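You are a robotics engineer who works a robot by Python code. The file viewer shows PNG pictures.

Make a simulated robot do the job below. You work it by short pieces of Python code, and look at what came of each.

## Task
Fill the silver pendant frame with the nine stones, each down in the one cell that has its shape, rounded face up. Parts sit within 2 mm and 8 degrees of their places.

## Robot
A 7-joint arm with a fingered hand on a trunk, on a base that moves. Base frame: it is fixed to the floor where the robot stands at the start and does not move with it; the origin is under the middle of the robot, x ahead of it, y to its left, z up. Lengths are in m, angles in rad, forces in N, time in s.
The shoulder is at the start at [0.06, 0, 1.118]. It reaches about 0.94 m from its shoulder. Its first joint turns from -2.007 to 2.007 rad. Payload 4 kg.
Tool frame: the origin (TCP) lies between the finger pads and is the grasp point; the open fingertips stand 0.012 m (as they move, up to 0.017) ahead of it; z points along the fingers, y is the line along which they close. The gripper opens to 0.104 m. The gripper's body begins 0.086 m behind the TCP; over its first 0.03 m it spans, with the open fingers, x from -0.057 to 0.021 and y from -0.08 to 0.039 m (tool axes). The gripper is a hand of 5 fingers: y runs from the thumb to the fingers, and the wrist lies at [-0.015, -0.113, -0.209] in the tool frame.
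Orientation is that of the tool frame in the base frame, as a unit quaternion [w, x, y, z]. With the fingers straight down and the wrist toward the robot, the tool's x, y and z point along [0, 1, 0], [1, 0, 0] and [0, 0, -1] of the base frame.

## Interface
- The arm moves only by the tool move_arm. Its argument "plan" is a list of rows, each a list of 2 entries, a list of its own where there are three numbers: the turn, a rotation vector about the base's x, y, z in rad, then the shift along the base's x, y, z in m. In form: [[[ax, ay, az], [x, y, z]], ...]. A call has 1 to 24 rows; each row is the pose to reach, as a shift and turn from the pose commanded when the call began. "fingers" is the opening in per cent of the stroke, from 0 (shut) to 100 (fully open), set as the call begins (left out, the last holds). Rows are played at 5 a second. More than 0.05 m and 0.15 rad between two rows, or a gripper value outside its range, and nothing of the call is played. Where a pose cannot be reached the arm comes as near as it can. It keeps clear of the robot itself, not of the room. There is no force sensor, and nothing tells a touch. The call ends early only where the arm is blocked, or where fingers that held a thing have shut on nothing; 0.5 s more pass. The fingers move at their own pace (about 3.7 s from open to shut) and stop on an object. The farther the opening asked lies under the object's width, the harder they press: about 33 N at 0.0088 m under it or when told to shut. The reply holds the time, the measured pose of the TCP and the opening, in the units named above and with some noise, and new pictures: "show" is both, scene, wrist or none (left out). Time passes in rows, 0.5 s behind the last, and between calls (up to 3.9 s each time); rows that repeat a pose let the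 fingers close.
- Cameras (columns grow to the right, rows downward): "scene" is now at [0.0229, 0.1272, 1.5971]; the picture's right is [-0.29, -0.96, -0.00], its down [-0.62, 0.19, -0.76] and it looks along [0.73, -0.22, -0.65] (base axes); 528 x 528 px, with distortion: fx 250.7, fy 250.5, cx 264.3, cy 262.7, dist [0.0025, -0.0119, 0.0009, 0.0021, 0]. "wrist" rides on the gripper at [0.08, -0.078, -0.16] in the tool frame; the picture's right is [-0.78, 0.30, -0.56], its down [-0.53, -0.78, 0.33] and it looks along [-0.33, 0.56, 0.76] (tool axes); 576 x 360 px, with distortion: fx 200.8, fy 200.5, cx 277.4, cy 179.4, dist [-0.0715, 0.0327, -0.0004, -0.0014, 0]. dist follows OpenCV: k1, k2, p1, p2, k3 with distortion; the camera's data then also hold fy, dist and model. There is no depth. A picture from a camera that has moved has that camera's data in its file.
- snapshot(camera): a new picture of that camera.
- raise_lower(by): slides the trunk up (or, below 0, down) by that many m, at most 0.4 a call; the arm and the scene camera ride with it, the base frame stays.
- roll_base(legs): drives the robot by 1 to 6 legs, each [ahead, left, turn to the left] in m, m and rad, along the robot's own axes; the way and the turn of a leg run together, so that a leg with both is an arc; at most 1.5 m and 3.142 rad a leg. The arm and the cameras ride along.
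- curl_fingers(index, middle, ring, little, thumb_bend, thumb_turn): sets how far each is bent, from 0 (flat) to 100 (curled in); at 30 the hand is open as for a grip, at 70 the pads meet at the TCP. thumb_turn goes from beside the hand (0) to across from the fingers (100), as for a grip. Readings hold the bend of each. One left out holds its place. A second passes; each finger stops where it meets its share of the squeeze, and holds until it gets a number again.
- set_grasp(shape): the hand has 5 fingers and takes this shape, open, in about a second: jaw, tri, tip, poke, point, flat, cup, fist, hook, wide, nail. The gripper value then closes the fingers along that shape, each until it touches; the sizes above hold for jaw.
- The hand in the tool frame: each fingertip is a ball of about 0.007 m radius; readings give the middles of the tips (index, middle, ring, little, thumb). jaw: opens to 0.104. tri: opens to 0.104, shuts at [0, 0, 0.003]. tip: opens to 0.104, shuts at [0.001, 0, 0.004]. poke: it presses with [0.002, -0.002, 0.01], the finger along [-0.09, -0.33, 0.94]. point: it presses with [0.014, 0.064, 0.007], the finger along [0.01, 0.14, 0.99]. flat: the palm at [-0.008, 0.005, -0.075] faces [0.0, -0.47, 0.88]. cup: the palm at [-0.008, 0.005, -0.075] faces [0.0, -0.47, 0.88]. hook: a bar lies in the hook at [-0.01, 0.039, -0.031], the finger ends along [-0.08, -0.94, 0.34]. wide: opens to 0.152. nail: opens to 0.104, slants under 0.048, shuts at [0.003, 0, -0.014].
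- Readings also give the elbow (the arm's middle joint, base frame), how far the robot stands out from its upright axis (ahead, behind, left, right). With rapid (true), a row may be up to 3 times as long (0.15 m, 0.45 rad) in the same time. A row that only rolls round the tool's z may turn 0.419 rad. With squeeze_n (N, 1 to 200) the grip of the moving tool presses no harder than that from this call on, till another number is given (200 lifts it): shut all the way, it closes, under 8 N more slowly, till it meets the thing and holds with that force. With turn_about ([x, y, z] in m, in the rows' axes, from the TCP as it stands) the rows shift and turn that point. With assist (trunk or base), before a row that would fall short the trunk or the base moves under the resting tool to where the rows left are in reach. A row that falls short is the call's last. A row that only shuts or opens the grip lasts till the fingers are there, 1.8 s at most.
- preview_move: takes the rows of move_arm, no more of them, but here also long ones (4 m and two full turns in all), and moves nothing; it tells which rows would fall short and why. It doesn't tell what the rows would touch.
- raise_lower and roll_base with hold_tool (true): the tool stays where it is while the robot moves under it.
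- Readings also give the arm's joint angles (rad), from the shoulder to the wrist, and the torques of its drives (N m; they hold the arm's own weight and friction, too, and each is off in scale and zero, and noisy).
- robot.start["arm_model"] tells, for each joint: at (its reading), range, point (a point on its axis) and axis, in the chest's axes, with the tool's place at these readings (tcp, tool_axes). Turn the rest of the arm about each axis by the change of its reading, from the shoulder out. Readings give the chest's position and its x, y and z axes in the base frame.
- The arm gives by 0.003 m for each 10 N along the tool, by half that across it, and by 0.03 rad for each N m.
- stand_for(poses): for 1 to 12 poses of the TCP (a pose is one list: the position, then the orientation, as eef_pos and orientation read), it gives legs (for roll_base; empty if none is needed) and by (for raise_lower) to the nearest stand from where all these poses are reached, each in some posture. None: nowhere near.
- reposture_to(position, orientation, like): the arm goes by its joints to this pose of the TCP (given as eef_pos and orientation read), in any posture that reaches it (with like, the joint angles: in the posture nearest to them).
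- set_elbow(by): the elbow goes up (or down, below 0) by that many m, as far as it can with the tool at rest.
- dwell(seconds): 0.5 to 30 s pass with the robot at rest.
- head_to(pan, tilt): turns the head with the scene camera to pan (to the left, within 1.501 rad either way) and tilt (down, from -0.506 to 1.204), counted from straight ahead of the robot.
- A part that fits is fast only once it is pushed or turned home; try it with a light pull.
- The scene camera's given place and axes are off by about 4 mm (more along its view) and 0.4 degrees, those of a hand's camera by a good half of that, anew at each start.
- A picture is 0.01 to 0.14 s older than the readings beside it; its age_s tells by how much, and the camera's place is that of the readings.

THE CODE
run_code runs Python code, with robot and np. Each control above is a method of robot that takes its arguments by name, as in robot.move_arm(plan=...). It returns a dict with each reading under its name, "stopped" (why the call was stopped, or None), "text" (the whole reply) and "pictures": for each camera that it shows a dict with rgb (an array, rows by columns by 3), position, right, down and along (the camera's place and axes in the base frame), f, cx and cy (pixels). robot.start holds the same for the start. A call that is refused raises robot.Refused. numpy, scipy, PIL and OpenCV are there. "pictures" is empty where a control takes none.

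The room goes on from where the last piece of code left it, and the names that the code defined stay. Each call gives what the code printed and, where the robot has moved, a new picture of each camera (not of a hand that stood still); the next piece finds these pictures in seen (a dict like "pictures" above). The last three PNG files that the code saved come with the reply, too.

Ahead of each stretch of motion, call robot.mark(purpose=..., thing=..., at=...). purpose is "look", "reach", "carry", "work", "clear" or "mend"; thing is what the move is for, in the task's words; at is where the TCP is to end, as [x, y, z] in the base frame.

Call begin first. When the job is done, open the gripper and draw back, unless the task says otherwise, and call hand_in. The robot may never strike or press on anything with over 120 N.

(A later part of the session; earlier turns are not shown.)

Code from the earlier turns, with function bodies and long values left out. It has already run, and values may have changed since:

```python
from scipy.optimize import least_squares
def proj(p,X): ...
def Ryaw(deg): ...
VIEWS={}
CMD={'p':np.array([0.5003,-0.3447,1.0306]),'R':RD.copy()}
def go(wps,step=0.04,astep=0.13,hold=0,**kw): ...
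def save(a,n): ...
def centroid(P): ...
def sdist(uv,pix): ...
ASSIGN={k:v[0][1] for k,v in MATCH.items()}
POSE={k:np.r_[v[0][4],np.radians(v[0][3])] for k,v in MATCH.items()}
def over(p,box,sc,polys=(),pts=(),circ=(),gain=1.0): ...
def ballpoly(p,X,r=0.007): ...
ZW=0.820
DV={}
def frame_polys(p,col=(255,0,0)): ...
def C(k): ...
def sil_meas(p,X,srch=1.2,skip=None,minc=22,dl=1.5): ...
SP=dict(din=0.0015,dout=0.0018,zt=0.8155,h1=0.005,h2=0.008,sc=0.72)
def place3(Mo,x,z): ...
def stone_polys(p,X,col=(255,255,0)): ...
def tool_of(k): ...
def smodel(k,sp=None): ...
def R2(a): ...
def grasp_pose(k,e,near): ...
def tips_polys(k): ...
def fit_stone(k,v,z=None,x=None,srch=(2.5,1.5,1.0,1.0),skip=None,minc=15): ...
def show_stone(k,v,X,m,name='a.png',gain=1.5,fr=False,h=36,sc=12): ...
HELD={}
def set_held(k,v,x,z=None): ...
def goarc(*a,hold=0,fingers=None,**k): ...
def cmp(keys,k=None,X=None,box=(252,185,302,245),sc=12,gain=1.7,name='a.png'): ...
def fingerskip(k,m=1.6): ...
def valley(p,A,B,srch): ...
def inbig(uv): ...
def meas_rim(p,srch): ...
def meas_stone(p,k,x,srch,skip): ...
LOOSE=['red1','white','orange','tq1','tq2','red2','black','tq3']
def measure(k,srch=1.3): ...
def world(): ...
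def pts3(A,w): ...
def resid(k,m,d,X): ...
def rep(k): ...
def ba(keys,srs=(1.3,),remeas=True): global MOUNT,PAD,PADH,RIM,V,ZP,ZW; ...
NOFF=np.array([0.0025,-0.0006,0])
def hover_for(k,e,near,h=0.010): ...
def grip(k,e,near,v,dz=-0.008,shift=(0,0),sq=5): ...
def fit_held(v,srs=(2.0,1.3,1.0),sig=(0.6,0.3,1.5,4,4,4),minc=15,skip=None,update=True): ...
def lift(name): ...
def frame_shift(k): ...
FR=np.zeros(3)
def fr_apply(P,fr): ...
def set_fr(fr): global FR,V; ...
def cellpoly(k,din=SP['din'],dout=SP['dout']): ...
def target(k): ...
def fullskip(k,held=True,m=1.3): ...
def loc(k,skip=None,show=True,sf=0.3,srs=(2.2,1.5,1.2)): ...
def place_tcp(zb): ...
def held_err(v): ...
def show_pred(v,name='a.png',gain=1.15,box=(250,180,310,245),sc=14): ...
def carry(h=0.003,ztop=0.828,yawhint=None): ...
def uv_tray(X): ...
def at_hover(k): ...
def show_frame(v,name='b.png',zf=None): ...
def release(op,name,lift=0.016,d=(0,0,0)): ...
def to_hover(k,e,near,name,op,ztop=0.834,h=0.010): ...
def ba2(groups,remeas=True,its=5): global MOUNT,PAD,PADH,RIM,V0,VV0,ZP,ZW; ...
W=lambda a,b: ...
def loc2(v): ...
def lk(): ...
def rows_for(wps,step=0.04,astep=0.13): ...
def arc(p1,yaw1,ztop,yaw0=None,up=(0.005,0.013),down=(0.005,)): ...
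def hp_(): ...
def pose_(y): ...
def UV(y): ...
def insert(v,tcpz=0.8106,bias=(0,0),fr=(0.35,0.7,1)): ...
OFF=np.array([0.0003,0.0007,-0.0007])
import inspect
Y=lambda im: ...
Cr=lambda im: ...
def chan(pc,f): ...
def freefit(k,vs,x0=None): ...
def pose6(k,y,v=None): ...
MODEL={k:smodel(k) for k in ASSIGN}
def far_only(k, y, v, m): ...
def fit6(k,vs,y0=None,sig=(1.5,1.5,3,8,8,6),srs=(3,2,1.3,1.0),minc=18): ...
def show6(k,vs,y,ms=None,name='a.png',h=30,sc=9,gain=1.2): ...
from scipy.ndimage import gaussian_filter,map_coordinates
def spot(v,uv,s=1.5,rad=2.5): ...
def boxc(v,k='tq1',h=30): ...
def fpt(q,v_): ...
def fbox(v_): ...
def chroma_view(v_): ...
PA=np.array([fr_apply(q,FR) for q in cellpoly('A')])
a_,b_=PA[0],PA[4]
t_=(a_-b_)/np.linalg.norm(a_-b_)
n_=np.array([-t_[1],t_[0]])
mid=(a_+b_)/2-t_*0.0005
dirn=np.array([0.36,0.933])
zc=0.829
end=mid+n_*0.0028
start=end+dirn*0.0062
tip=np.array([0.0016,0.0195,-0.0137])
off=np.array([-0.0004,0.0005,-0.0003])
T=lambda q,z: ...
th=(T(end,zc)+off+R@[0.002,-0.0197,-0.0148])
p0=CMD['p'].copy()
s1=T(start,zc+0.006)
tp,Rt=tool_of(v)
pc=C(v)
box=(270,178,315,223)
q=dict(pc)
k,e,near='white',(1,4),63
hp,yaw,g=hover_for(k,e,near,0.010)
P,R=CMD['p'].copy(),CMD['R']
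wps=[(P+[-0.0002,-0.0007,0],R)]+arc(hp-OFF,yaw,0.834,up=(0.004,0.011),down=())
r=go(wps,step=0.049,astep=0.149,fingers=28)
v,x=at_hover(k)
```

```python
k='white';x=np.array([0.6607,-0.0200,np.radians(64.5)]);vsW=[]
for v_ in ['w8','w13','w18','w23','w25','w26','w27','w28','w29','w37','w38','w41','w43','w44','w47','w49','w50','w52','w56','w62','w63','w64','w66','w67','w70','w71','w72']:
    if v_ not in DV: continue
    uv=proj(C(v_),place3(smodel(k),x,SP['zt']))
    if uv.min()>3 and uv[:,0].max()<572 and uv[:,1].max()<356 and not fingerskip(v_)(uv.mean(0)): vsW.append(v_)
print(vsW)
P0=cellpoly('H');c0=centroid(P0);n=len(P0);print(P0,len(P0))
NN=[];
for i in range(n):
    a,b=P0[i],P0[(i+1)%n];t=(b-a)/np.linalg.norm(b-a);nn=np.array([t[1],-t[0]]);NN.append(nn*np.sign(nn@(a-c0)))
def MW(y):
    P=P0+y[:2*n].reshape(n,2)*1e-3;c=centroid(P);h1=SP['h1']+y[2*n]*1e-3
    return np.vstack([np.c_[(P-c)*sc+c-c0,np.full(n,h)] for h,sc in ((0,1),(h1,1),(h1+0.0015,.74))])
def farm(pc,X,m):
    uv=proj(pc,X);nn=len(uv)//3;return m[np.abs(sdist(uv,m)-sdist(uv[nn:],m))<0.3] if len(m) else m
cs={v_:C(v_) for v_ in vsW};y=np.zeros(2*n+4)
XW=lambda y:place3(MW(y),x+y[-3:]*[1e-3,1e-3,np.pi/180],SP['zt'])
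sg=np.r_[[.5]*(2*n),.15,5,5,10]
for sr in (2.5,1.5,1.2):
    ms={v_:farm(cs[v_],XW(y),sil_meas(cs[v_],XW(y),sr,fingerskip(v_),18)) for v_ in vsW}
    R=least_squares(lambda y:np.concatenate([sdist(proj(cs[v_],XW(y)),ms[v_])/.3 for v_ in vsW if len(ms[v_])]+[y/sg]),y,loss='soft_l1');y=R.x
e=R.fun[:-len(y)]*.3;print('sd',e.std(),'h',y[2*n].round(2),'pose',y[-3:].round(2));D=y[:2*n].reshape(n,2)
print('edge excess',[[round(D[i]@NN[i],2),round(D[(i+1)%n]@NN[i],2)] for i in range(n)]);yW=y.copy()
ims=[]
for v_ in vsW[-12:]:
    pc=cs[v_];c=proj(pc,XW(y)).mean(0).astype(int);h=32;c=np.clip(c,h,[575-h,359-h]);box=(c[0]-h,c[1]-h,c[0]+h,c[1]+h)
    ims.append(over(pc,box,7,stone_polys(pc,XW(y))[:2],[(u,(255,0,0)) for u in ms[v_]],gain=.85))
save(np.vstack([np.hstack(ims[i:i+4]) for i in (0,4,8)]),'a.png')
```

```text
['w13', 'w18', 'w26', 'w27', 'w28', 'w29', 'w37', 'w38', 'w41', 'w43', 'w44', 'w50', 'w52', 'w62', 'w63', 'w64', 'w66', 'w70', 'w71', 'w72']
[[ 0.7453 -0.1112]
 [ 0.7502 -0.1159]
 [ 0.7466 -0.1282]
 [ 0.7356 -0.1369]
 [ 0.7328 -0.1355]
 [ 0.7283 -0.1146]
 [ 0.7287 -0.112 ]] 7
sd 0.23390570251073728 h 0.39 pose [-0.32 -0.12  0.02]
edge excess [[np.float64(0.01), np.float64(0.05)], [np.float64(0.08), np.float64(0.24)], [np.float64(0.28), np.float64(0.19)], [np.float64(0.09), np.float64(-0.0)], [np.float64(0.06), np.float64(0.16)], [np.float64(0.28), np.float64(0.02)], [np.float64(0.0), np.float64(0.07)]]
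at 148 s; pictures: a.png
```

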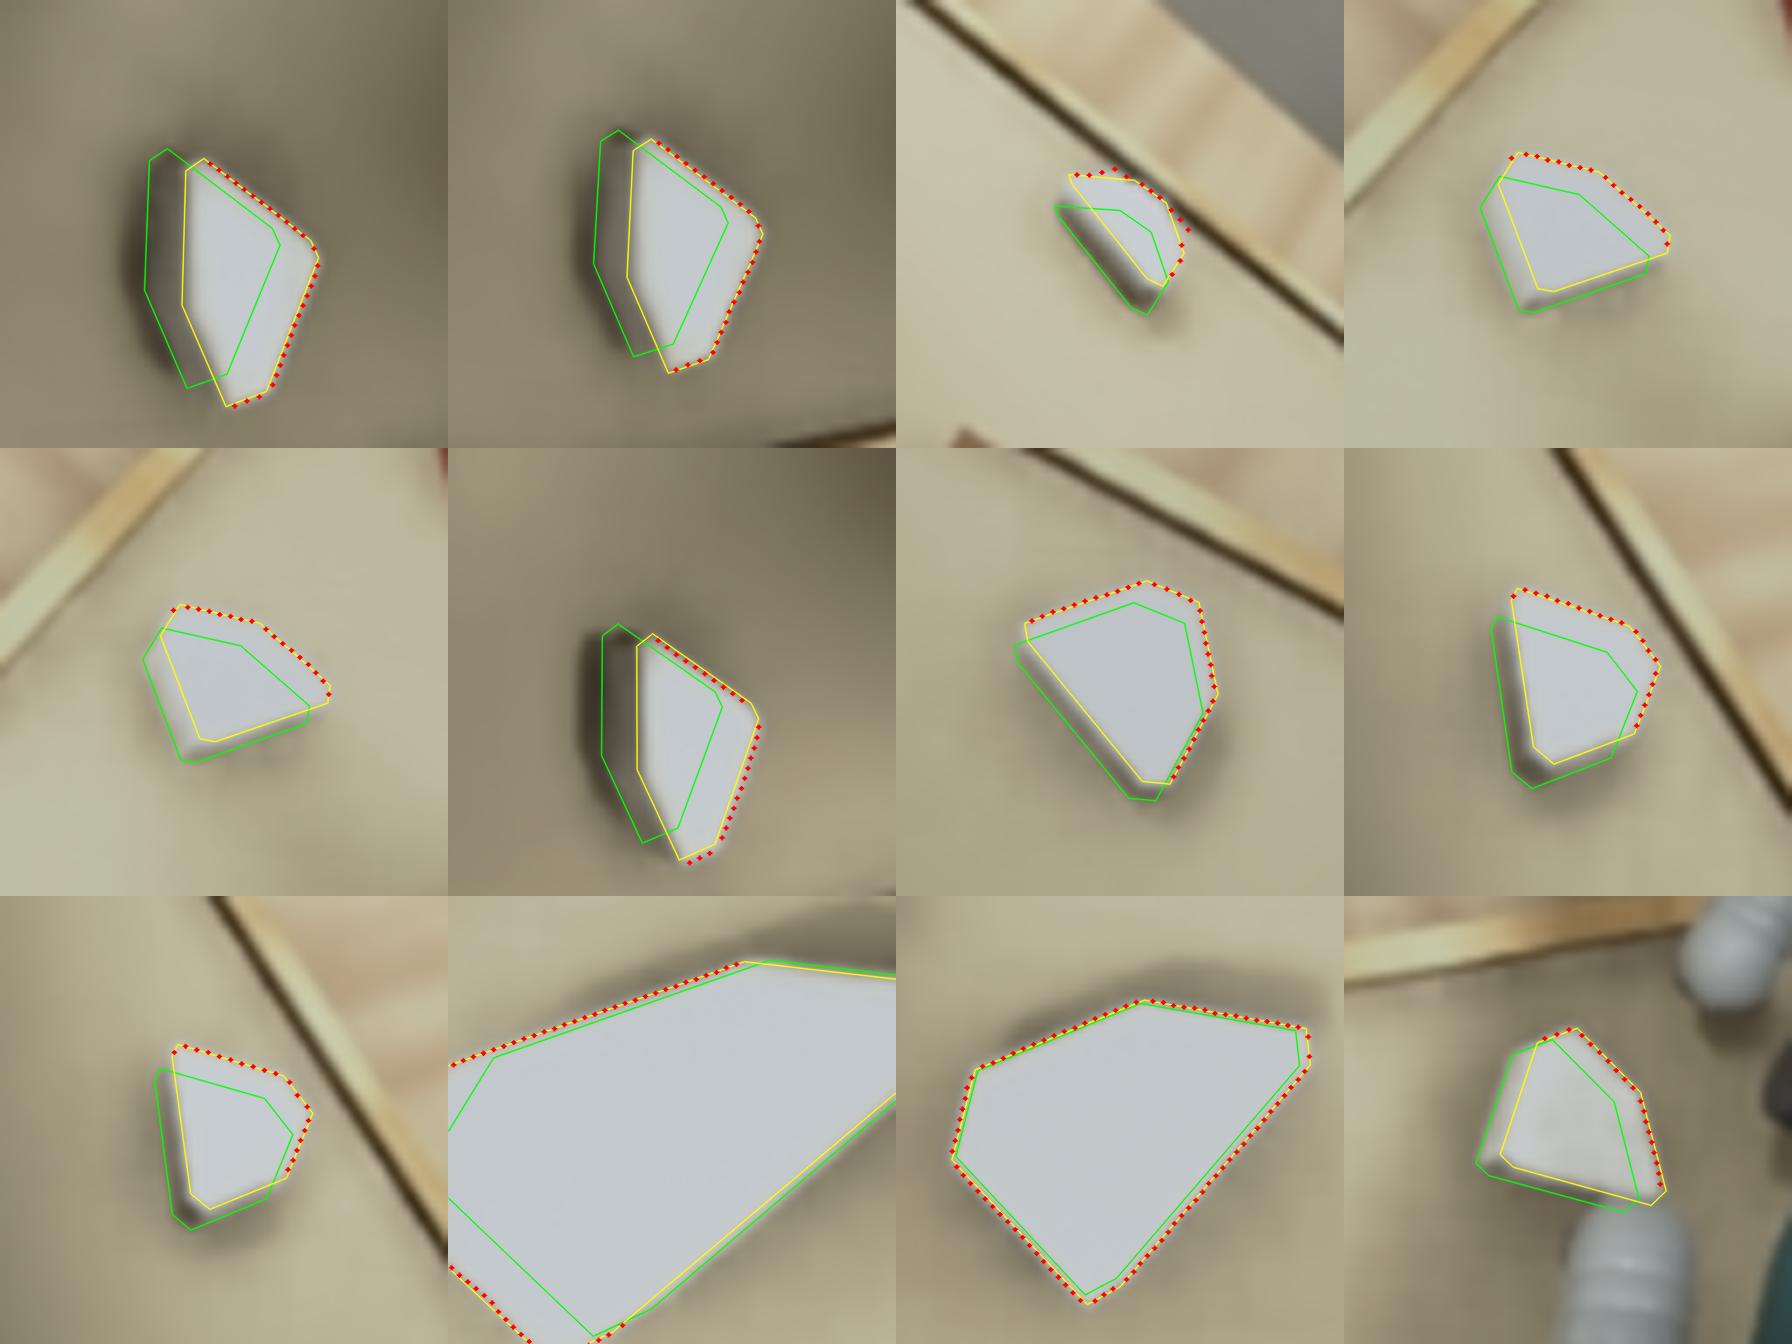

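```python
k='white';POSE[k]=x+yW[-3:]*[1e-3,1e-3,np.pi/180];MODEL[k]=MW(yW);XW0=POSE[k].copy()
_smodel=smodel
def smodel(k,sp=None): return MODEL[k] if k=='white' else _smodel(k,sp)
pos,yaw,g=grasp_pose(k,(1,4),63);Rg=Ryaw(yaw);off=np.array([-0.0004,0.0004,-0.0004])
tg=np.r_[pos,SP['zt']-0.0064]-Rg@NOFF-off
if k in LOOSE:LOOSE.remove(k)
r=go([(tg+[0,0,0.010],Rg),(tg+[0,0,0.003],Rg),(tg,Rg)]);print(r['fingertips'],r['joint torques'])
va=lk()
r=go([(tg,Rg)],fingers=0,squeeze_n=5);print(r['fingertips'],r['joint torques'])
v=lk();set_held(k,v,POSE[k])
box=(255,188,303,240)
save(np.vstack([np.hstack([over(C(q),box,14,gain=.95) for q in (va,v)]),np.hstack([over(C(q),box,14,stone_polys(C(q),place3(smodel(k),POSE[k],SP['zt']))[:2],gain=.95) for q in (va,v)])]),'a.png')
```

```text
{'stopped': None, 'time': 149.3, 'eef_pos': [0.6638, -0.0227, 0.807], 'orientation': [0.0, 0.24, 0.971, -0.001], 'width': 0.0303, 'bend': [70.0, 93.0, 95.0, 96.0, 50.0, 100.0], 'joint angles': [0.695, 0.997, 0.539, 1.819, 0.539, 0.386, -1.984], 'chest position': [0.1616, -0.0201, 1.119]}
[[0.0026, 0.0226, -0.0137], [-0.0077, -0.004, -0.0479], [-0.0251, -0.0069, -0.0552], [-0.0372, -0.0086, -0.0613], [0.0023, -0.0235, -0.0153]] [-1.12, -14.19, 4.31, -3.84, 0.27, 0.21, -0.06]
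w73 F8:0.02 P4:0.05 R3:0.04 S0:0.00 dv [-0.6 -0.5 -1.6 -0.1  0.1  0. ] frame [-0.58 -0.19 -0.14] 
   tcp [ 0.6642 -0.0218  0.8062] act-cmd [-0.58 -0.33 -0.64] [-2.4 -0.1  1.8]
{'stopped': None, 'time': 150.9, 'eef_pos': [0.6639, -0.0226, 0.8075], 'orientation': [0.0, 0.24, 0.971, -0.001], 'width': 0.0138, 'bend': [73.0, 97.0, 98.0, 99.0, 50.0, 100.0], 'joint angles': [0.695, 0.995, 0.539, 1.819, 0.541, 0.386, -1.983], 'chest position': [0.1615, -0.02, 1.119]}
[[0.0019, 0.0141, -0.014], [-0.0078, -0.0049, -0.0532], [-0.0246, -0.0071, -0.0605], [-0.0361, -0.0077, -0.0663], [0.0033, -0.0158, -0.0154]] [-1.44, -14.63, 3.86, -3.28, 0.23, 0.25, 0.01]
w74 F9:0.03 P4:0.05 R3:0.03 S0:0.00 dv [-0.5 -0.6 -1.6 -0.1  0.1  0. ] frame [-0.58 -0.2  -0.18] 
   tcp [ 0.6643 -0.0217  0.8066] act-cmd [-0.44 -0.27 -0.24] [-2.5 -0.5  1.4]
held at [ 4.2083 -0.4119 -6.2493]
at 151 s; pictures: scene, wrist, a.png
```

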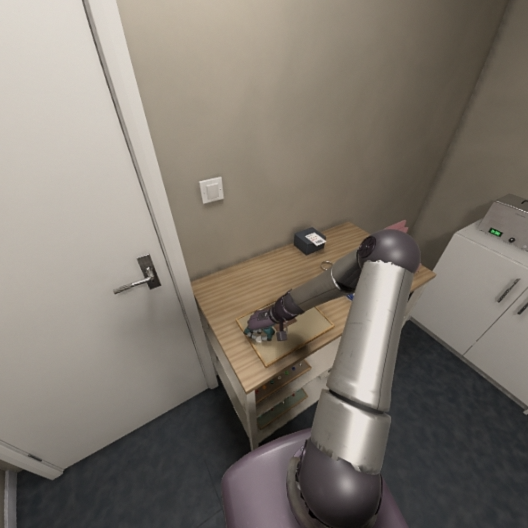

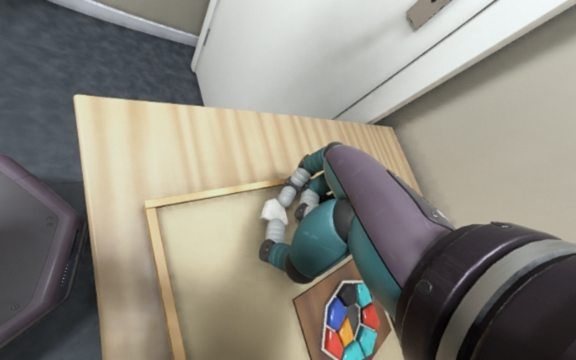

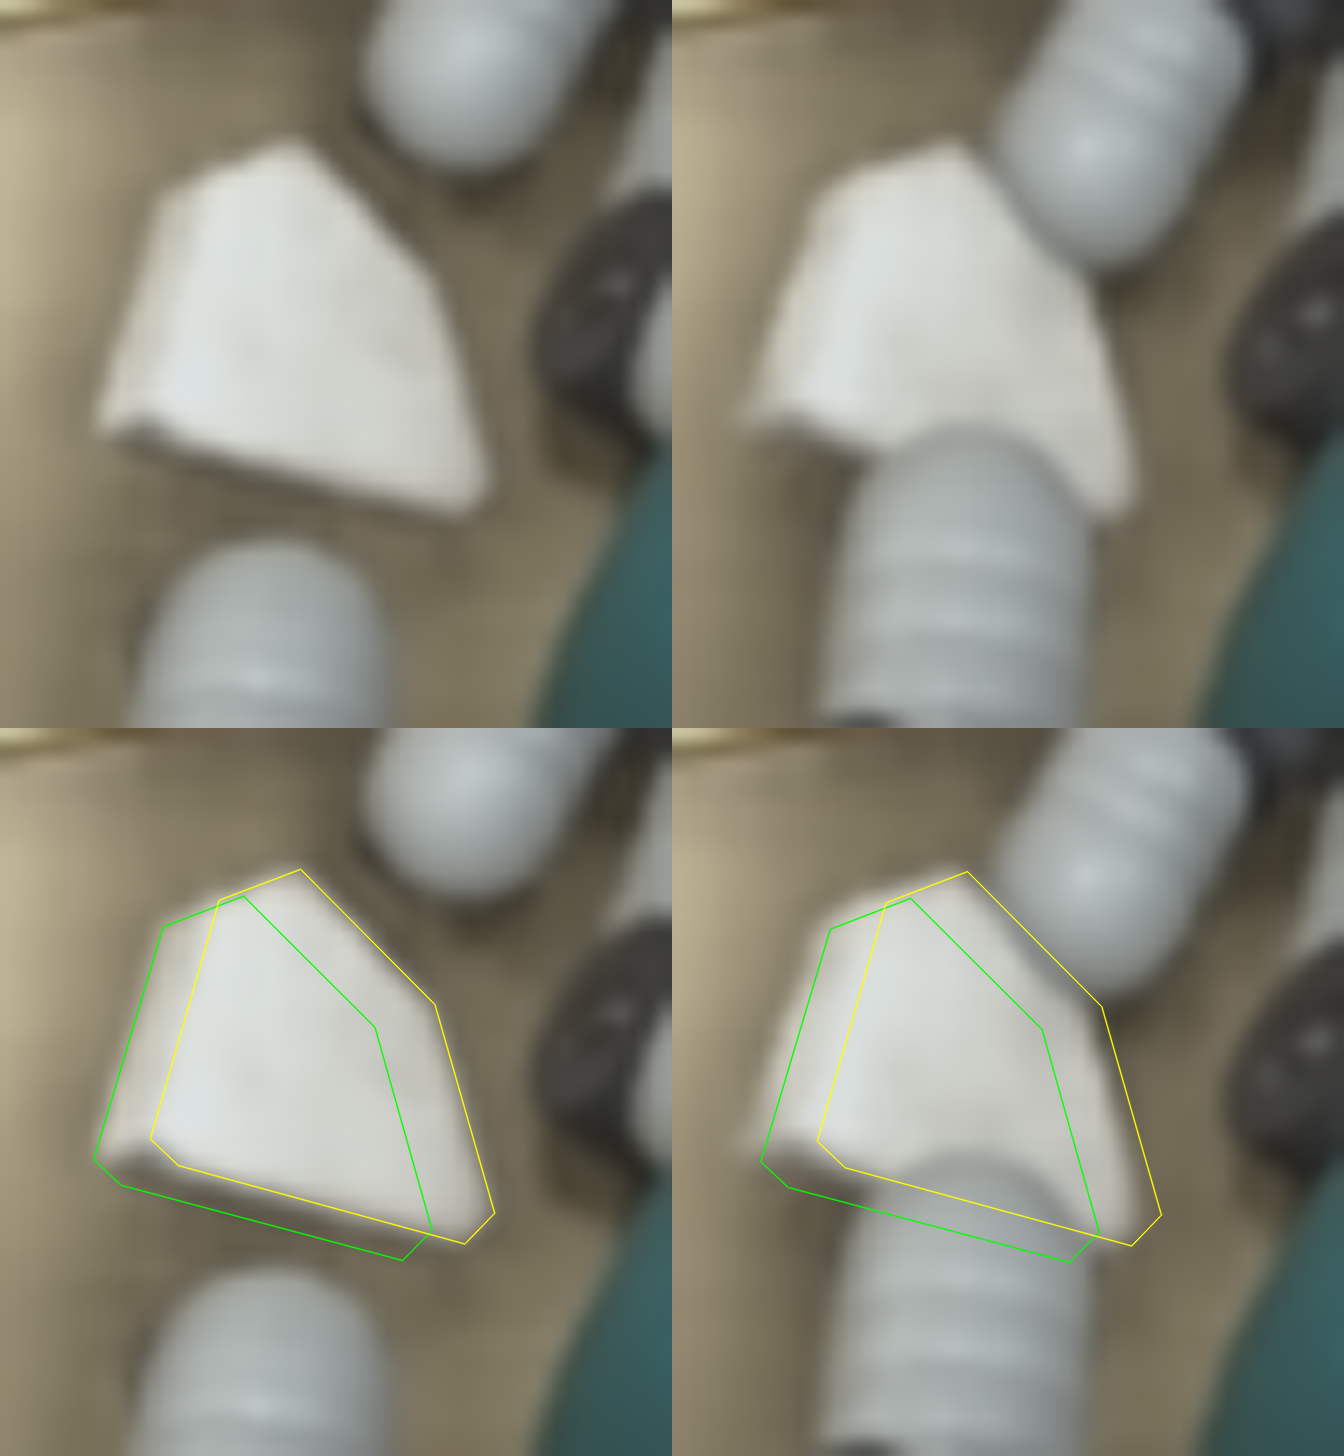

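```python
def wskip(v):
    fs=fingerskip(v,2.2)
    def sk(uv):
        u=np.array(uv).reshape(-1,2)[0];return fs(uv) or (u[1]>216.5+0.27*(u[0]-262) and u[0]<286)
    return sk
yy=yW.copy();yy[2*n]=0.1;yy[:2*n]*=0.7;MODEL['white']=MW(yy)
xa,m=fit_stone('white',va,skip=wskip(va));print(XW0,np.degrees(XW0[2]))
x,m=fit_stone('white',v,skip=wskip(v));set_held('white',v,x);show_stone('white',v,place3(smodel('white'),x,SP['zt']),m,gain=1.0,name='c.png') if 'name' in inspect.signature(show_stone).parameters else None
pt,Rp=place_tcp(ZW-0.002);robot.mark(purpose='carry',thing='white stone',at=pt.tolist())
r=go([(CMD['p']+[0,0,0.004],CMD['R']),(CMD['p']+[0,0,0.02],CMD['R'],0.008)]);print(r['fingertips'],r['joint torques'])
v=lk();y=fit_held(v,sig=(0.4,0.4,1.0,3,3,3),skip=wskip(v));cmp([HELD['v'],v],name='b.png',gain=1.0,sc=10)
```

```text
white w73 n 33 mean -0.05 sd 0.17 [ 0.6604 -0.02  ] rot 64.3
[ 0.6604 -0.0201  1.1262] 64.52485563982339
white w74 n 23 mean -0.03 sd 0.10 [ 0.6593 -0.0199] rot 61.9
held at [ 5.2755 -0.7544 -6.2503]
{'stopped': 'stopped in row 3: the held thing left the tool; the commanded pose is now the measured one', 'time': 152.3, 'eef_pos': [0.6634, -0.0218, 0.8254], 'orientation': [0.0, 0.24, 0.971, -0.001], 'width': 0.0002, 'bend': [76.0, 93.0, 95.0, 96.0, 50.0, 100.0], 'joint angles': [0.695, 0.941, 0.543, 1.834, 0.541, 0.414, -1.953], 'chest position': [0.1616, -0.02, 1.119]}
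[[0.0039, 0.0066, -0.0127], [-0.009, -0.0044, -0.0478], [-0.0254, -0.0071, -0.0545], [-0.0358, -0.0079, -0.0614], [0.0026, -0.0093, -0.0149]] [-1.27, -14.43, 4.03, -3.74, 0.31, 0.2, -0.05]
w75 F11:0.04 P5:0.10 R4:0.07 S0:0.00 dv [-1.5 -0.  -0.9  0.   0.2  0.4] frame [-0.6  -0.21 -0.1 ] 
   tcp [ 0.6639 -0.0215  0.8256] act-cmd [-0.83 -0.02 -1.16] [-2.8  1.5  2.6]
in-grip change [ -0.23   0.13  -2.33   2.69   0.11 -28.17] n 6 mean -0.01 sd 0.24
at 152 s; pictures: scene, wrist, c.png, a.png, b.png
```

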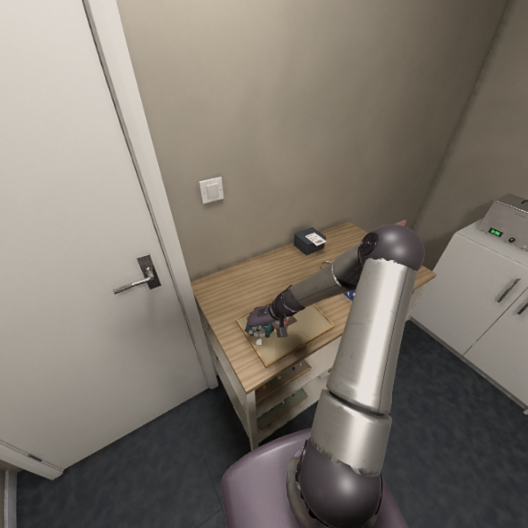

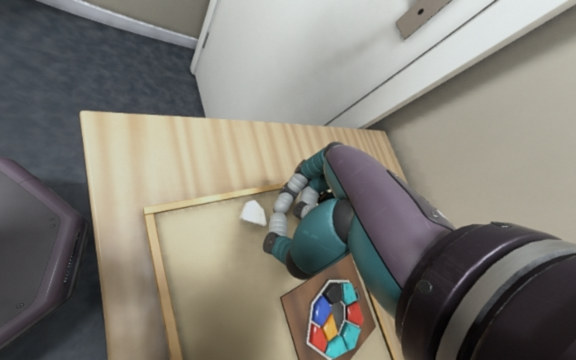

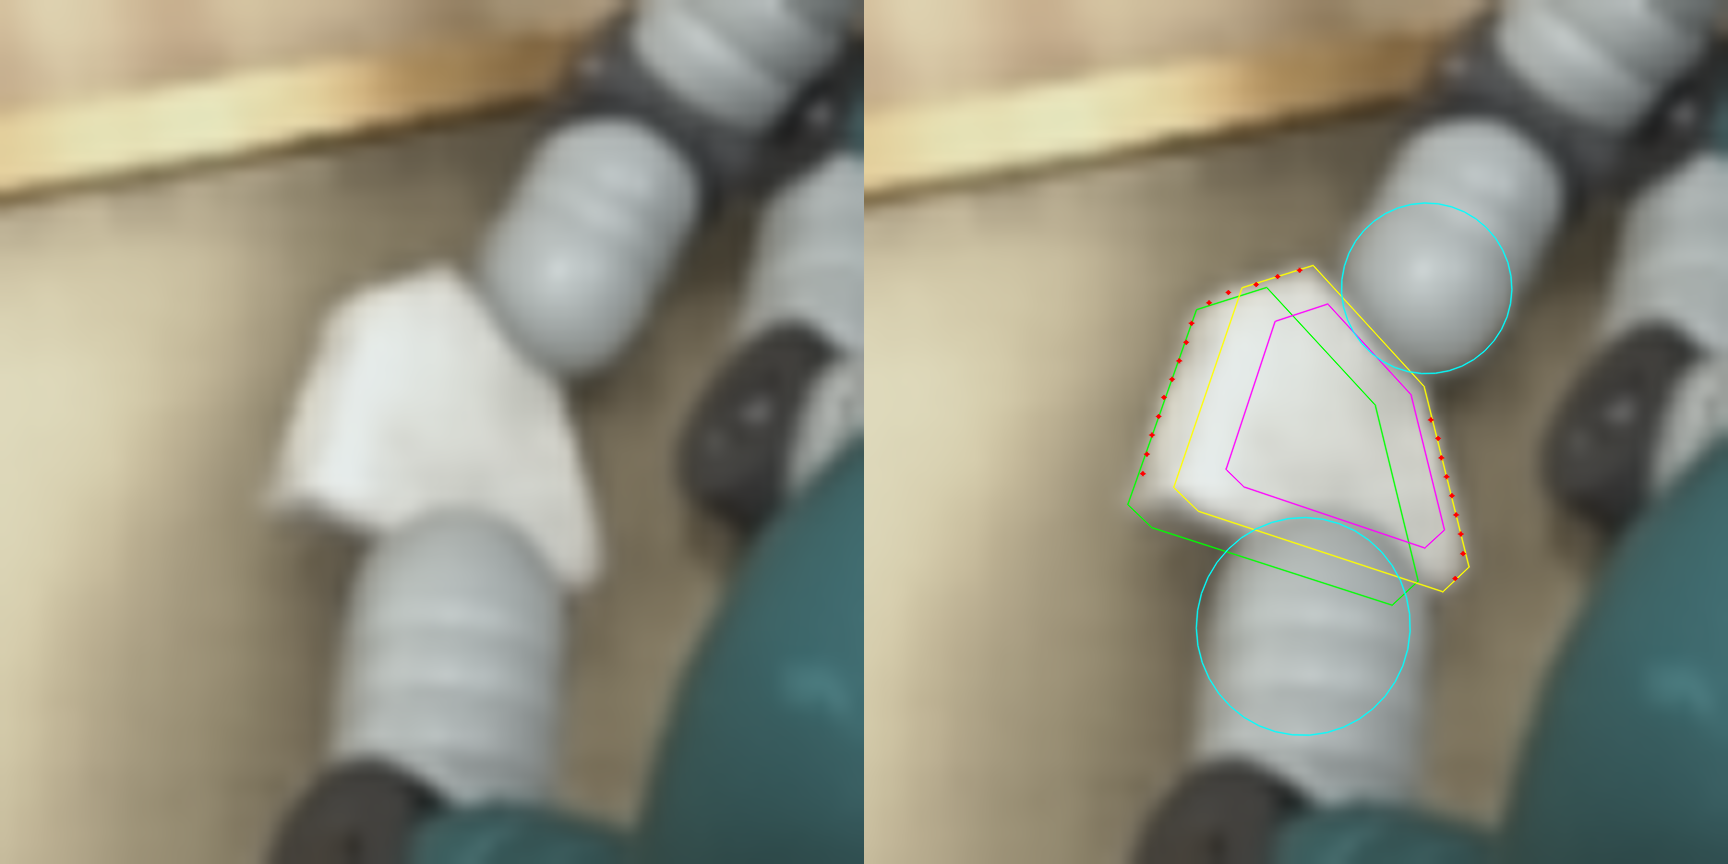

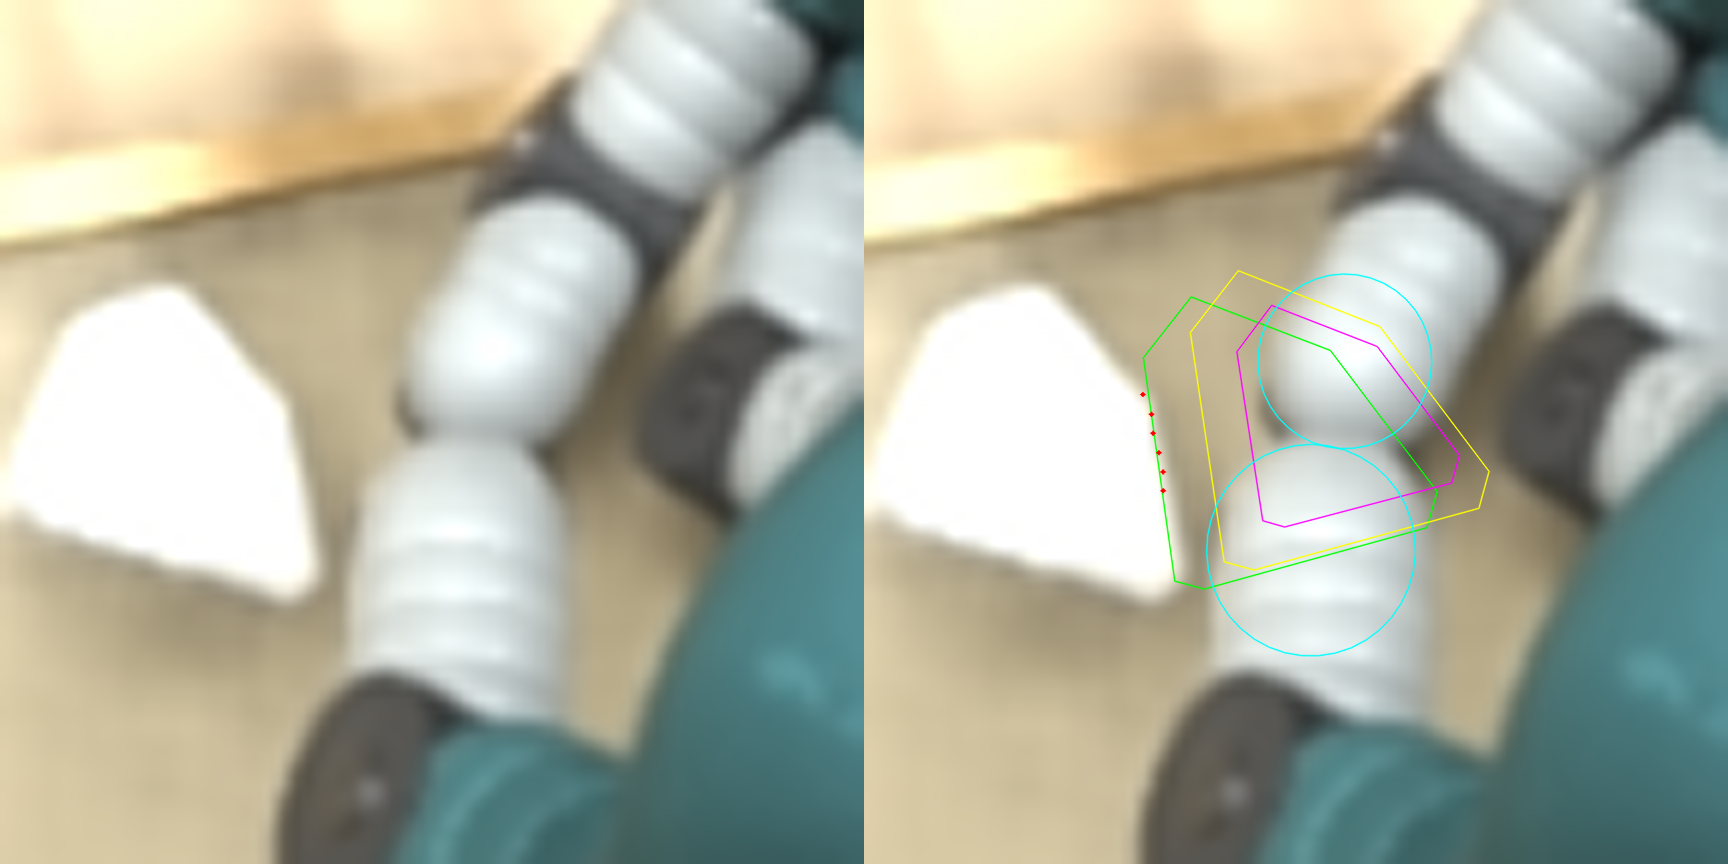

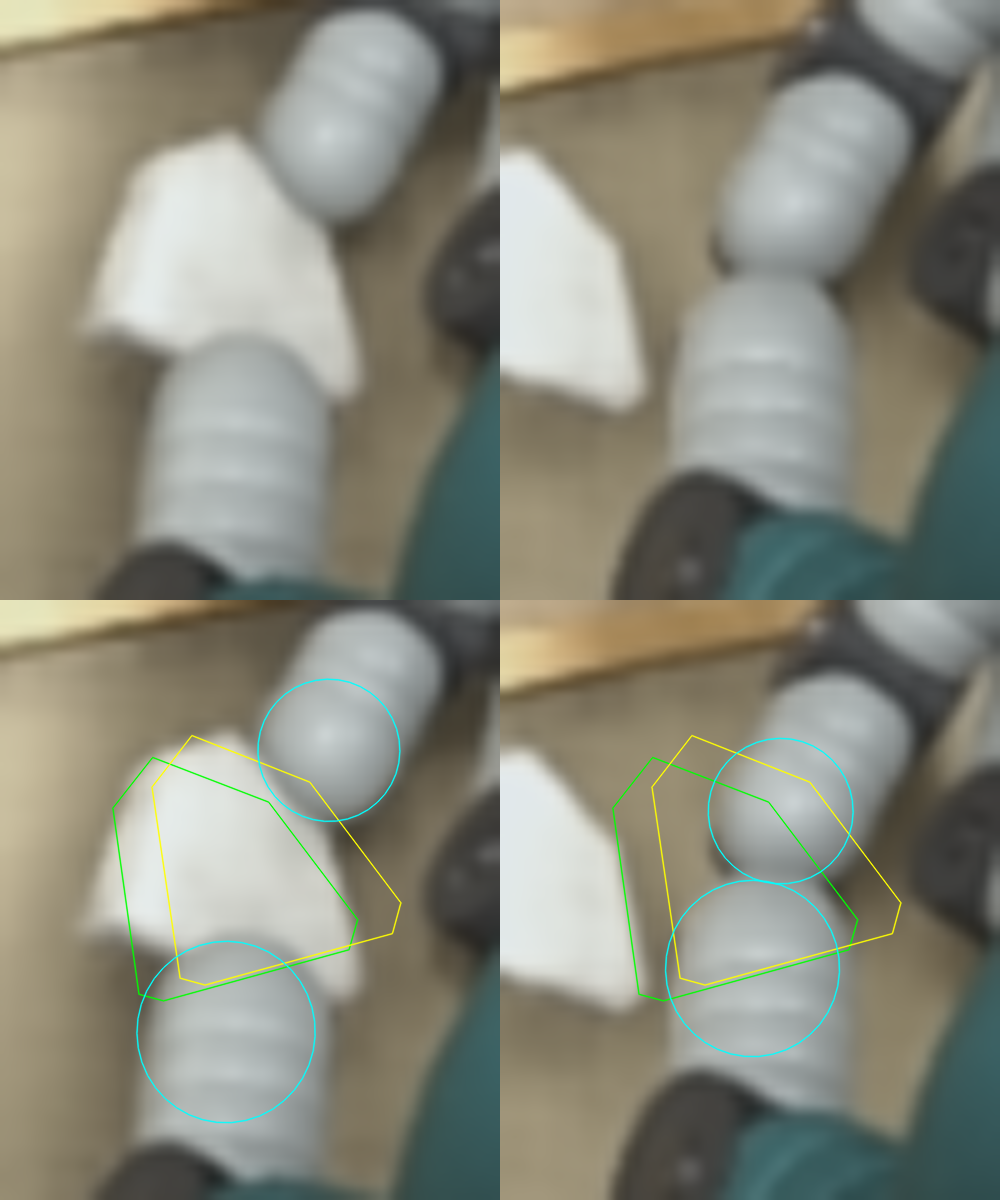

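```python
HELD['k']=None;k='white';v='w75'
tp,Rt=tool_of(v);CMD['p']=tp-np.array([-0.0005,0.0,-0.0006])
pc=C(v)
def backp(pc,uv,z):
    return least_squares(lambda q:proj(pc,np.r_[q,z][None])[0]-uv,[0.65,-0.02],x_scale=1e-3).x
im=VIEWS[v]['img'];msk=im[195:232,232:268,2]>185;ys,xs=np.nonzero(msk);c=np.array([xs.mean()+232,ys.mean()+195]);q=backp(pc,c,SP['zt']+0.004);print(c,q)
def nearskip(v,x):
    pc=C(v);uv=proj(pc,place3(smodel('white'),x,SP['zt']));a,b=uv[4],uv[6];t=(b-a)/np.linalg.norm(b-a);nn=np.array([-t[1],t[0]]);nn*=np.sign(nn@(a-uv.mean(0)));fs=fingerskip(v,2.2)
    return lambda u:fs(u) or (np.array(u).reshape(-1,2)[0]-a)@nn>-1.0
x=np.r_[q,np.radians(60)]
for i in range(2): x,m=fit_stone(k,v,x=x,skip=nearskip(v,x))
show_stone(k,v,place3(smodel(k),x,SP['zt']),m,gain=1.0);POSE[k]=x
```

```text
[252.9826 212.4814] [ 0.6474 -0.0162]
white w75 n 28 mean -0.02 sd 0.08 [ 0.6478 -0.0171] rot 60.8
white w75 n 30 mean -0.06 sd 0.17 [ 0.6478 -0.017 ] rot 61.0
at 152 s; pictures: a.png
```

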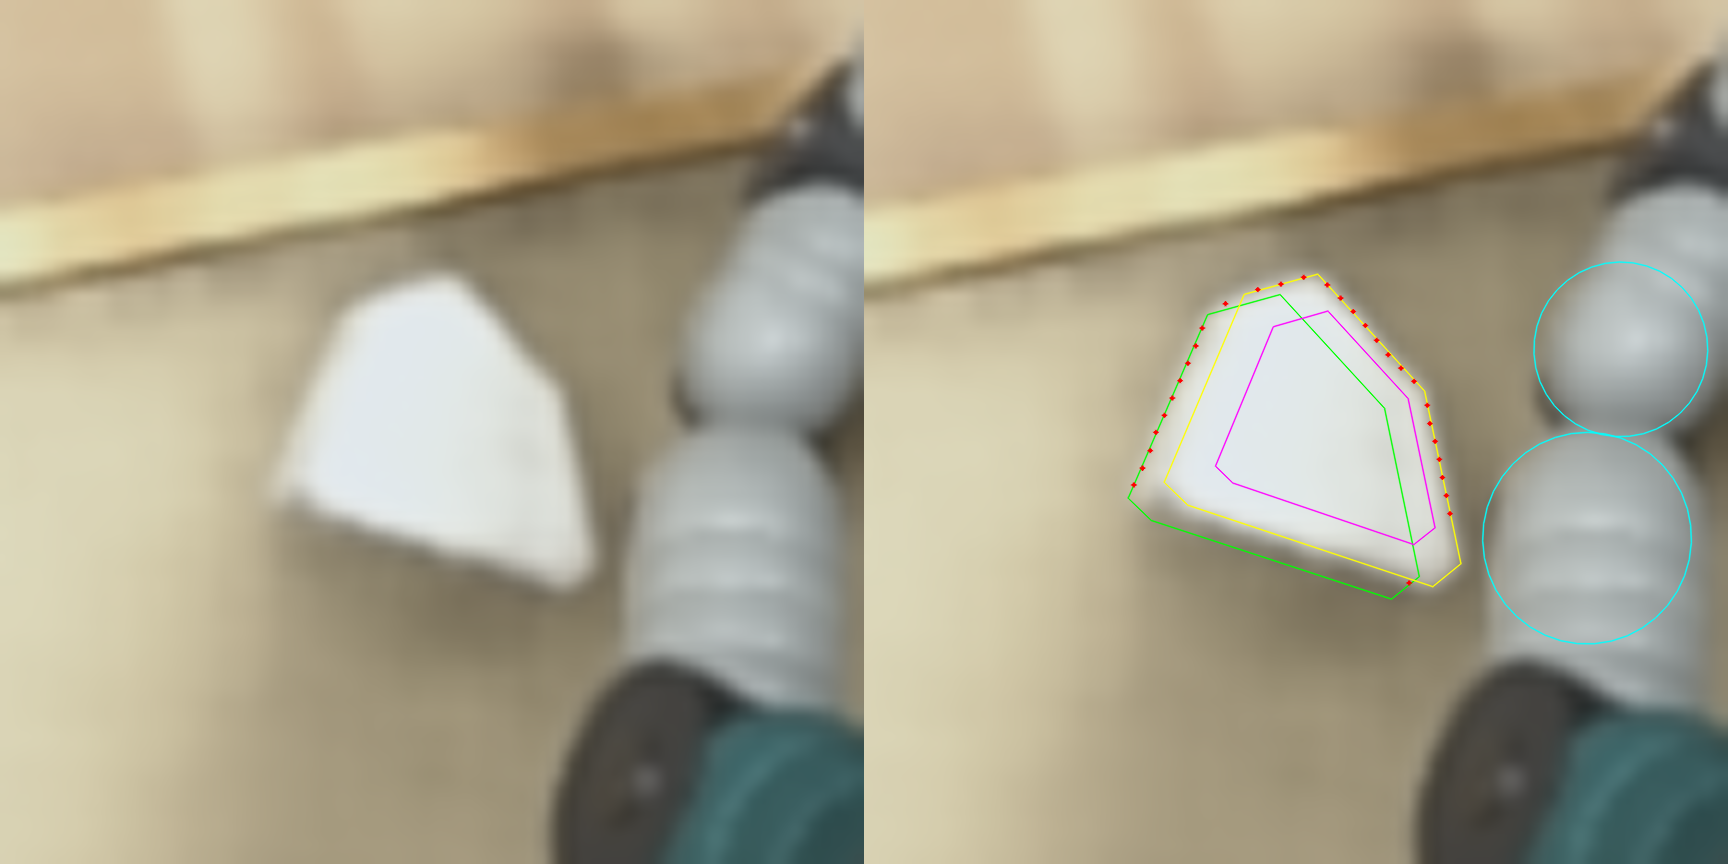

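```python
pc=C('w75');c=proj(pc,place3(smodel('white'),POSE['white'],SP['zt'])).mean(0).astype(int);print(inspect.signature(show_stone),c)
for zz in ((100,280),(400,222),(700,165)):
    print('rim',backp(pc,c-36+np.array(zz)/12.,SP['zt']))
def fitball(v,i,angs,z):
    pc=C(v);tp,Rt=tool_of(v);ft=np.array(pc['r']['fingertips'][i]);im=VIEWS[v]['img'].astype(float)@[.2,.3,.5];q=np.array([ft[0]-.001,ft[1],.0066])
    for it in range(3):
        uv=proj(pc,(tp+Rt@np.r_[q[:2],z])[None])[0];rad=np.linalg.norm(ballpoly(pc,tp+Rt@np.r_[q[:2],z],q[2])-uv,axis=1).mean();pts=[]
        for a in np.radians(angs):
            d=np.array([np.cos(a),np.sin(a)]);o=rad+np.arange(-1.8,1.8,.1);s=map_coordinates(im,(uv+o[:,None]*d)[:,::-1].T,order=3);g=np.abs(np.gradient(s));pts.append(uv+o[g.argmax()]*d)
        pts=np.array(pts);R=least_squares(lambda q:np.r_[sdist(ballpoly(pc,tp+Rt@np.r_[q[:2],z],q[2]),pts)/.3,(q[2]-.0066)/.0003],q,x_scale=1e-3,loss='soft_l1',diff_step=1e-3);q=R.x
    print(v,i,'read',ft,'fit',q.round(4),'sd %.2f'%(R.fun[:-1].std()*.3))
fitball('w73',0,range(20,200,15),-0.0137);fitball('w64',0,range(20,200,15),-0.0137)
fitball('w74',0,[15,25,35,45,55,65,75,190,200,210],-0.0137);fitball('w65',0,[15,25,35,45,55,170,180,190,200],-0.0137);fitball('w59',0,[15,25,35,45,55,170,180,190,200],-0.0133)
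fitball('w73',4,range(190,360,15),-0.0148);fitball('w65',4,range(190,360,15),-0.0148);fitball('w59',4,range(190,360,15),-0.0145)
```

```text
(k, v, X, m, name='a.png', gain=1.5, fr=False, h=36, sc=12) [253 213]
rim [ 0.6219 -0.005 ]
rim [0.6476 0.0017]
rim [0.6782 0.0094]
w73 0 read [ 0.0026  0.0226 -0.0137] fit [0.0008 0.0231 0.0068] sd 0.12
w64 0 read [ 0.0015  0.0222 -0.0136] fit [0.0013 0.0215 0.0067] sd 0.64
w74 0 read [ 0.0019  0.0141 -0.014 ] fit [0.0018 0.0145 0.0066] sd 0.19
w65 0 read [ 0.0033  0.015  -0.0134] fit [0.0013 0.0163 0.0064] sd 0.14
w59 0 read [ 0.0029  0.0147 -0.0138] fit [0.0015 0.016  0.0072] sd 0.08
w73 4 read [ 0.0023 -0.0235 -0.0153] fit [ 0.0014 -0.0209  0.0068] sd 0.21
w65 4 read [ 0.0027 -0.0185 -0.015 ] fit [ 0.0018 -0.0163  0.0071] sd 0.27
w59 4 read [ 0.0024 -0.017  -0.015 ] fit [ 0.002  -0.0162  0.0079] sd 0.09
at 152 s; pictures: none, as the robot has not moved
```

```python
k='white';PW=MODEL[k][:7,:2]
def sq_pinch(x,ei=2,ci=6):
    a,b=PW[ei],PW[ei+1];t=(b-a)/np.linalg.norm(b-a);nn=np.array([t[1],-t[0]]);nn*=np.sign(nn@a);c=PW[ci];w=(a-c)@nn;foot=c+nn*w
    return x[:2]+R2(x[2])@((c+foot)/2),np.degrees(np.arctan2(nn[1],nn[0])+x[2]),w,(foot-a)@t,np.linalg.norm(b-a),c@t
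pos,yaw,w,*rest=sq_pinch(POSE[k]);print(pos,yaw,w,rest)
NOFF2=np.array([0.0016,-0.0002,0]);OFF[:]=[-0.0005,0.0002,-0.0006]
hp=np.r_[pos,SP['zt']+0.006]-Ryaw(yaw)@NOFF2
robot.mark(purpose='mend',thing='white stone',at=[hp[0],hp[1],0.806])
r=goarc(hp-OFF,yaw,0.824,up=(),down=(),fingers=33);print(r['fingertips'],r['joint torques'])
v=lk();x,m=fit_stone(k,v);show_stone(k,v,place3(smodel(k),POSE[k],SP['zt']),m,gain=1.0);print(POSE[k],np.degrees(POSE[k][2]))
```

```text
[ 0.6462 -0.019 ] 9.103137490003938 0.023994024857131778 [np.float64(0.004065484470091097), np.float64(0.01404605401099901), np.float64(0.0017019095606157079)]
{'stopped': None, 'time': 154.7, 'eef_pos': [0.647, -0.0222, 0.8196], 'orientation': [0.0, 0.648, 0.762, 0.0], 'width': 0.0342, 'bend': [69.0, 93.0, 95.0, 96.0, 49.0, 100.0], 'joint angles': [0.974, 1.171, 0.979, 2.161, 0.71, -0.635, -1.566], 'chest position': [0.1621, -0.0206, 1.1189]}
[[0.0018, 0.024, -0.0145], [-0.0089, -0.0039, -0.0473], [-0.0254, -0.0071, -0.0545], [-0.0358, -0.0079, -0.0614], [0.0019, -0.0248, -0.0144]] [-1.54, -11.96, 5.39, -1.85, -0.49, -0.1, -0.01]
w76 F0:0.00 P0:0.00 R9:0.20 S0:0.00 dv [ 0.1  0.  -0.1  0.   0.   0.9] frame [-0.6  -0.21 -0.1 ] 
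   tcp [ 0.647  -0.0208  0.8192] act-cmd [-0.14 -0.08 -0.17] [-0.6 -1.8  3.2]
white w76 n 41 mean 0.15 sd 0.30 [ 0.648  -0.0176] rot 61.4
[ 0.6478 -0.017   1.0651] 61.02634721831984
at 155 s; pictures: scene, wrist, a.png
```

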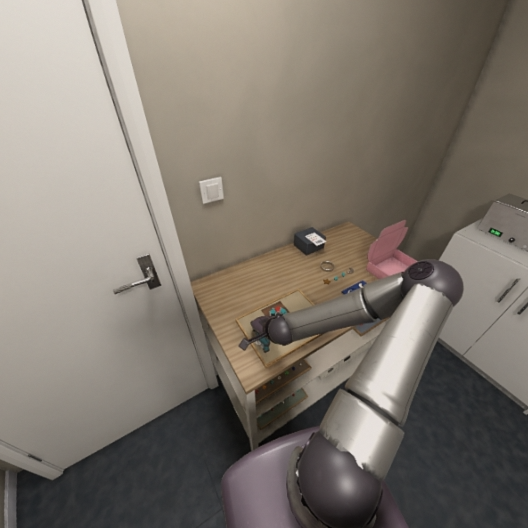

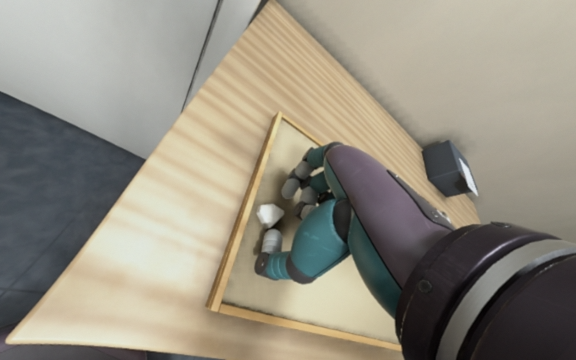

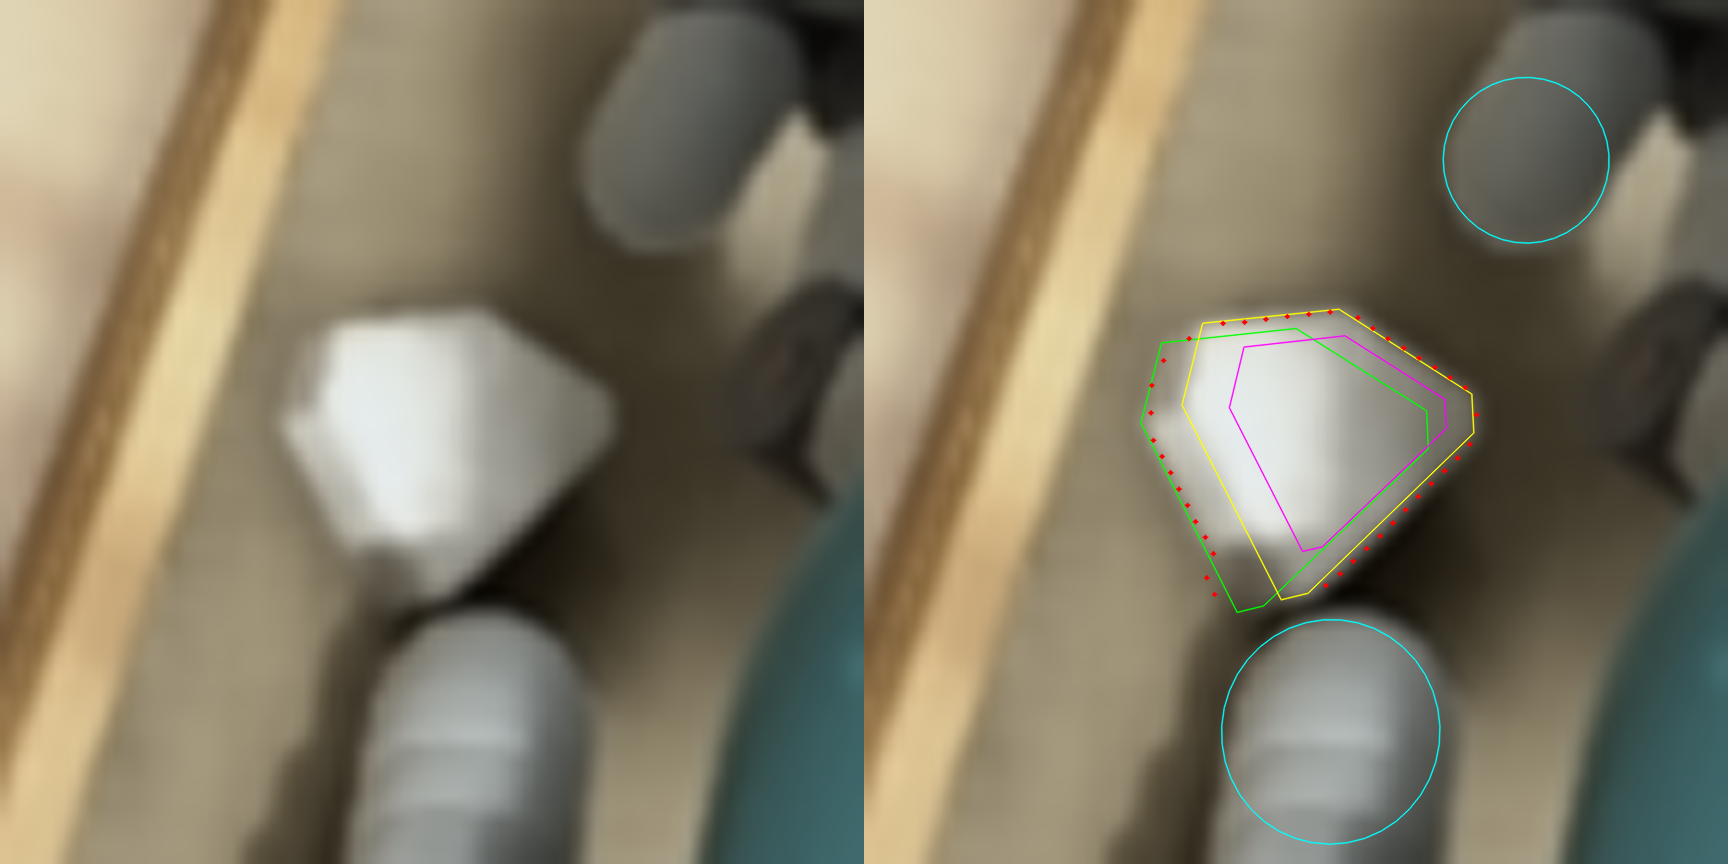

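```python
x76=x.copy();x=(x76*0.7+POSE[k]*0.3);pos,yaw,w,*_=sq_pinch(x);Rg=Ryaw(yaw);tp,Rt=tool_of(v);off=tp-CMD['p']
tg=np.r_[pos,SP['zt']-0.0075]-Rg@NOFF2-off
r=go([(tg+[0,0,0.008],Rg),(tg+[0,0,0.003],Rg),(tg,Rg)]);print(r['fingertips'],r['joint torques'])
v=lk();va=v
def wskip2(v,x):
    uv=proj(C(v),place3(smodel('white'),x,SP['zt']));fs=fingerskip(v,2.2)
    return lambda u:fs(u) or np.linalg.norm(np.array(u).reshape(-1,2)[0]-uv[6])<6
x,m=fit_stone(k,v,x=x,skip=wskip2(v,x));show_stone(k,v,place3(smodel(k),x,SP['zt']),m,gain=1.0)
tp,Rt=tool_of(v);print('corners in tool',((place3(smodel(k),x,SP['zt'])[:7]-tp)@Rt*1e3).round(1))
fitball(v,0,range(20,200,15),-0.0137);fitball(v,4,range(190,360,15),-0.0148)
```

```text
{'stopped': None, 'time': 155.8, 'eef_pos': [0.6468, -0.0215, 0.8051], 'orientation': [-0.001, 0.648, 0.762, 0.001], 'width': 0.0342, 'bend': [69.0, 93.0, 95.0, 96.0, 49.0, 100.0], 'joint angles': [0.965, 1.216, 0.958, 2.149, 0.66, -0.651, -1.55], 'chest position': [0.1621, -0.0206, 1.1189]}
[[0.0018, 0.024, -0.0145], [-0.0089, -0.0039, -0.0473], [-0.0254, -0.0071, -0.0545], [-0.0358, -0.0079, -0.0614], [0.0019, -0.0248, -0.0144]] [-1.7, -11.9, 5.78, -1.44, -0.56, -0.14, 0.02]
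w77 F0:0.00 P0:0.00 R7:0.17 S0:0.00 dv [-0.4 -0.1  0.6 -0.  -0.   0.5] frame [-0.6  -0.21 -0.1 ] 
   tcp [ 0.6466 -0.0199  0.8052] act-cmd [-0.31  0.96 -0.27] [ 0.4 -0.5  0.5]
white w77 n 42 mean 0.08 sd 0.26 [ 0.6481 -0.0175] rot 60.9
corners in tool [[ 14.1  -2.4  -7.6]
 [ 15.    4.4  -7.6]
 [  4.5  11.9  -7.6]
 [ -9.5  11.8  -7.6]
 [-10.9   8.8  -7.6]
 [ -1.4 -10.5  -7.6]
 [  0.6 -12.1  -7.6]]
w77 0 read [ 0.0018  0.024  -0.0145] fit [0.0007 0.0237 0.0066] sd 0.13
w77 4 read [ 0.0019 -0.0248 -0.0144] fit [ 0.0008 -0.0237  0.0074] sd 0.60
at 156 s; pictures: scene, wrist, a.png
```

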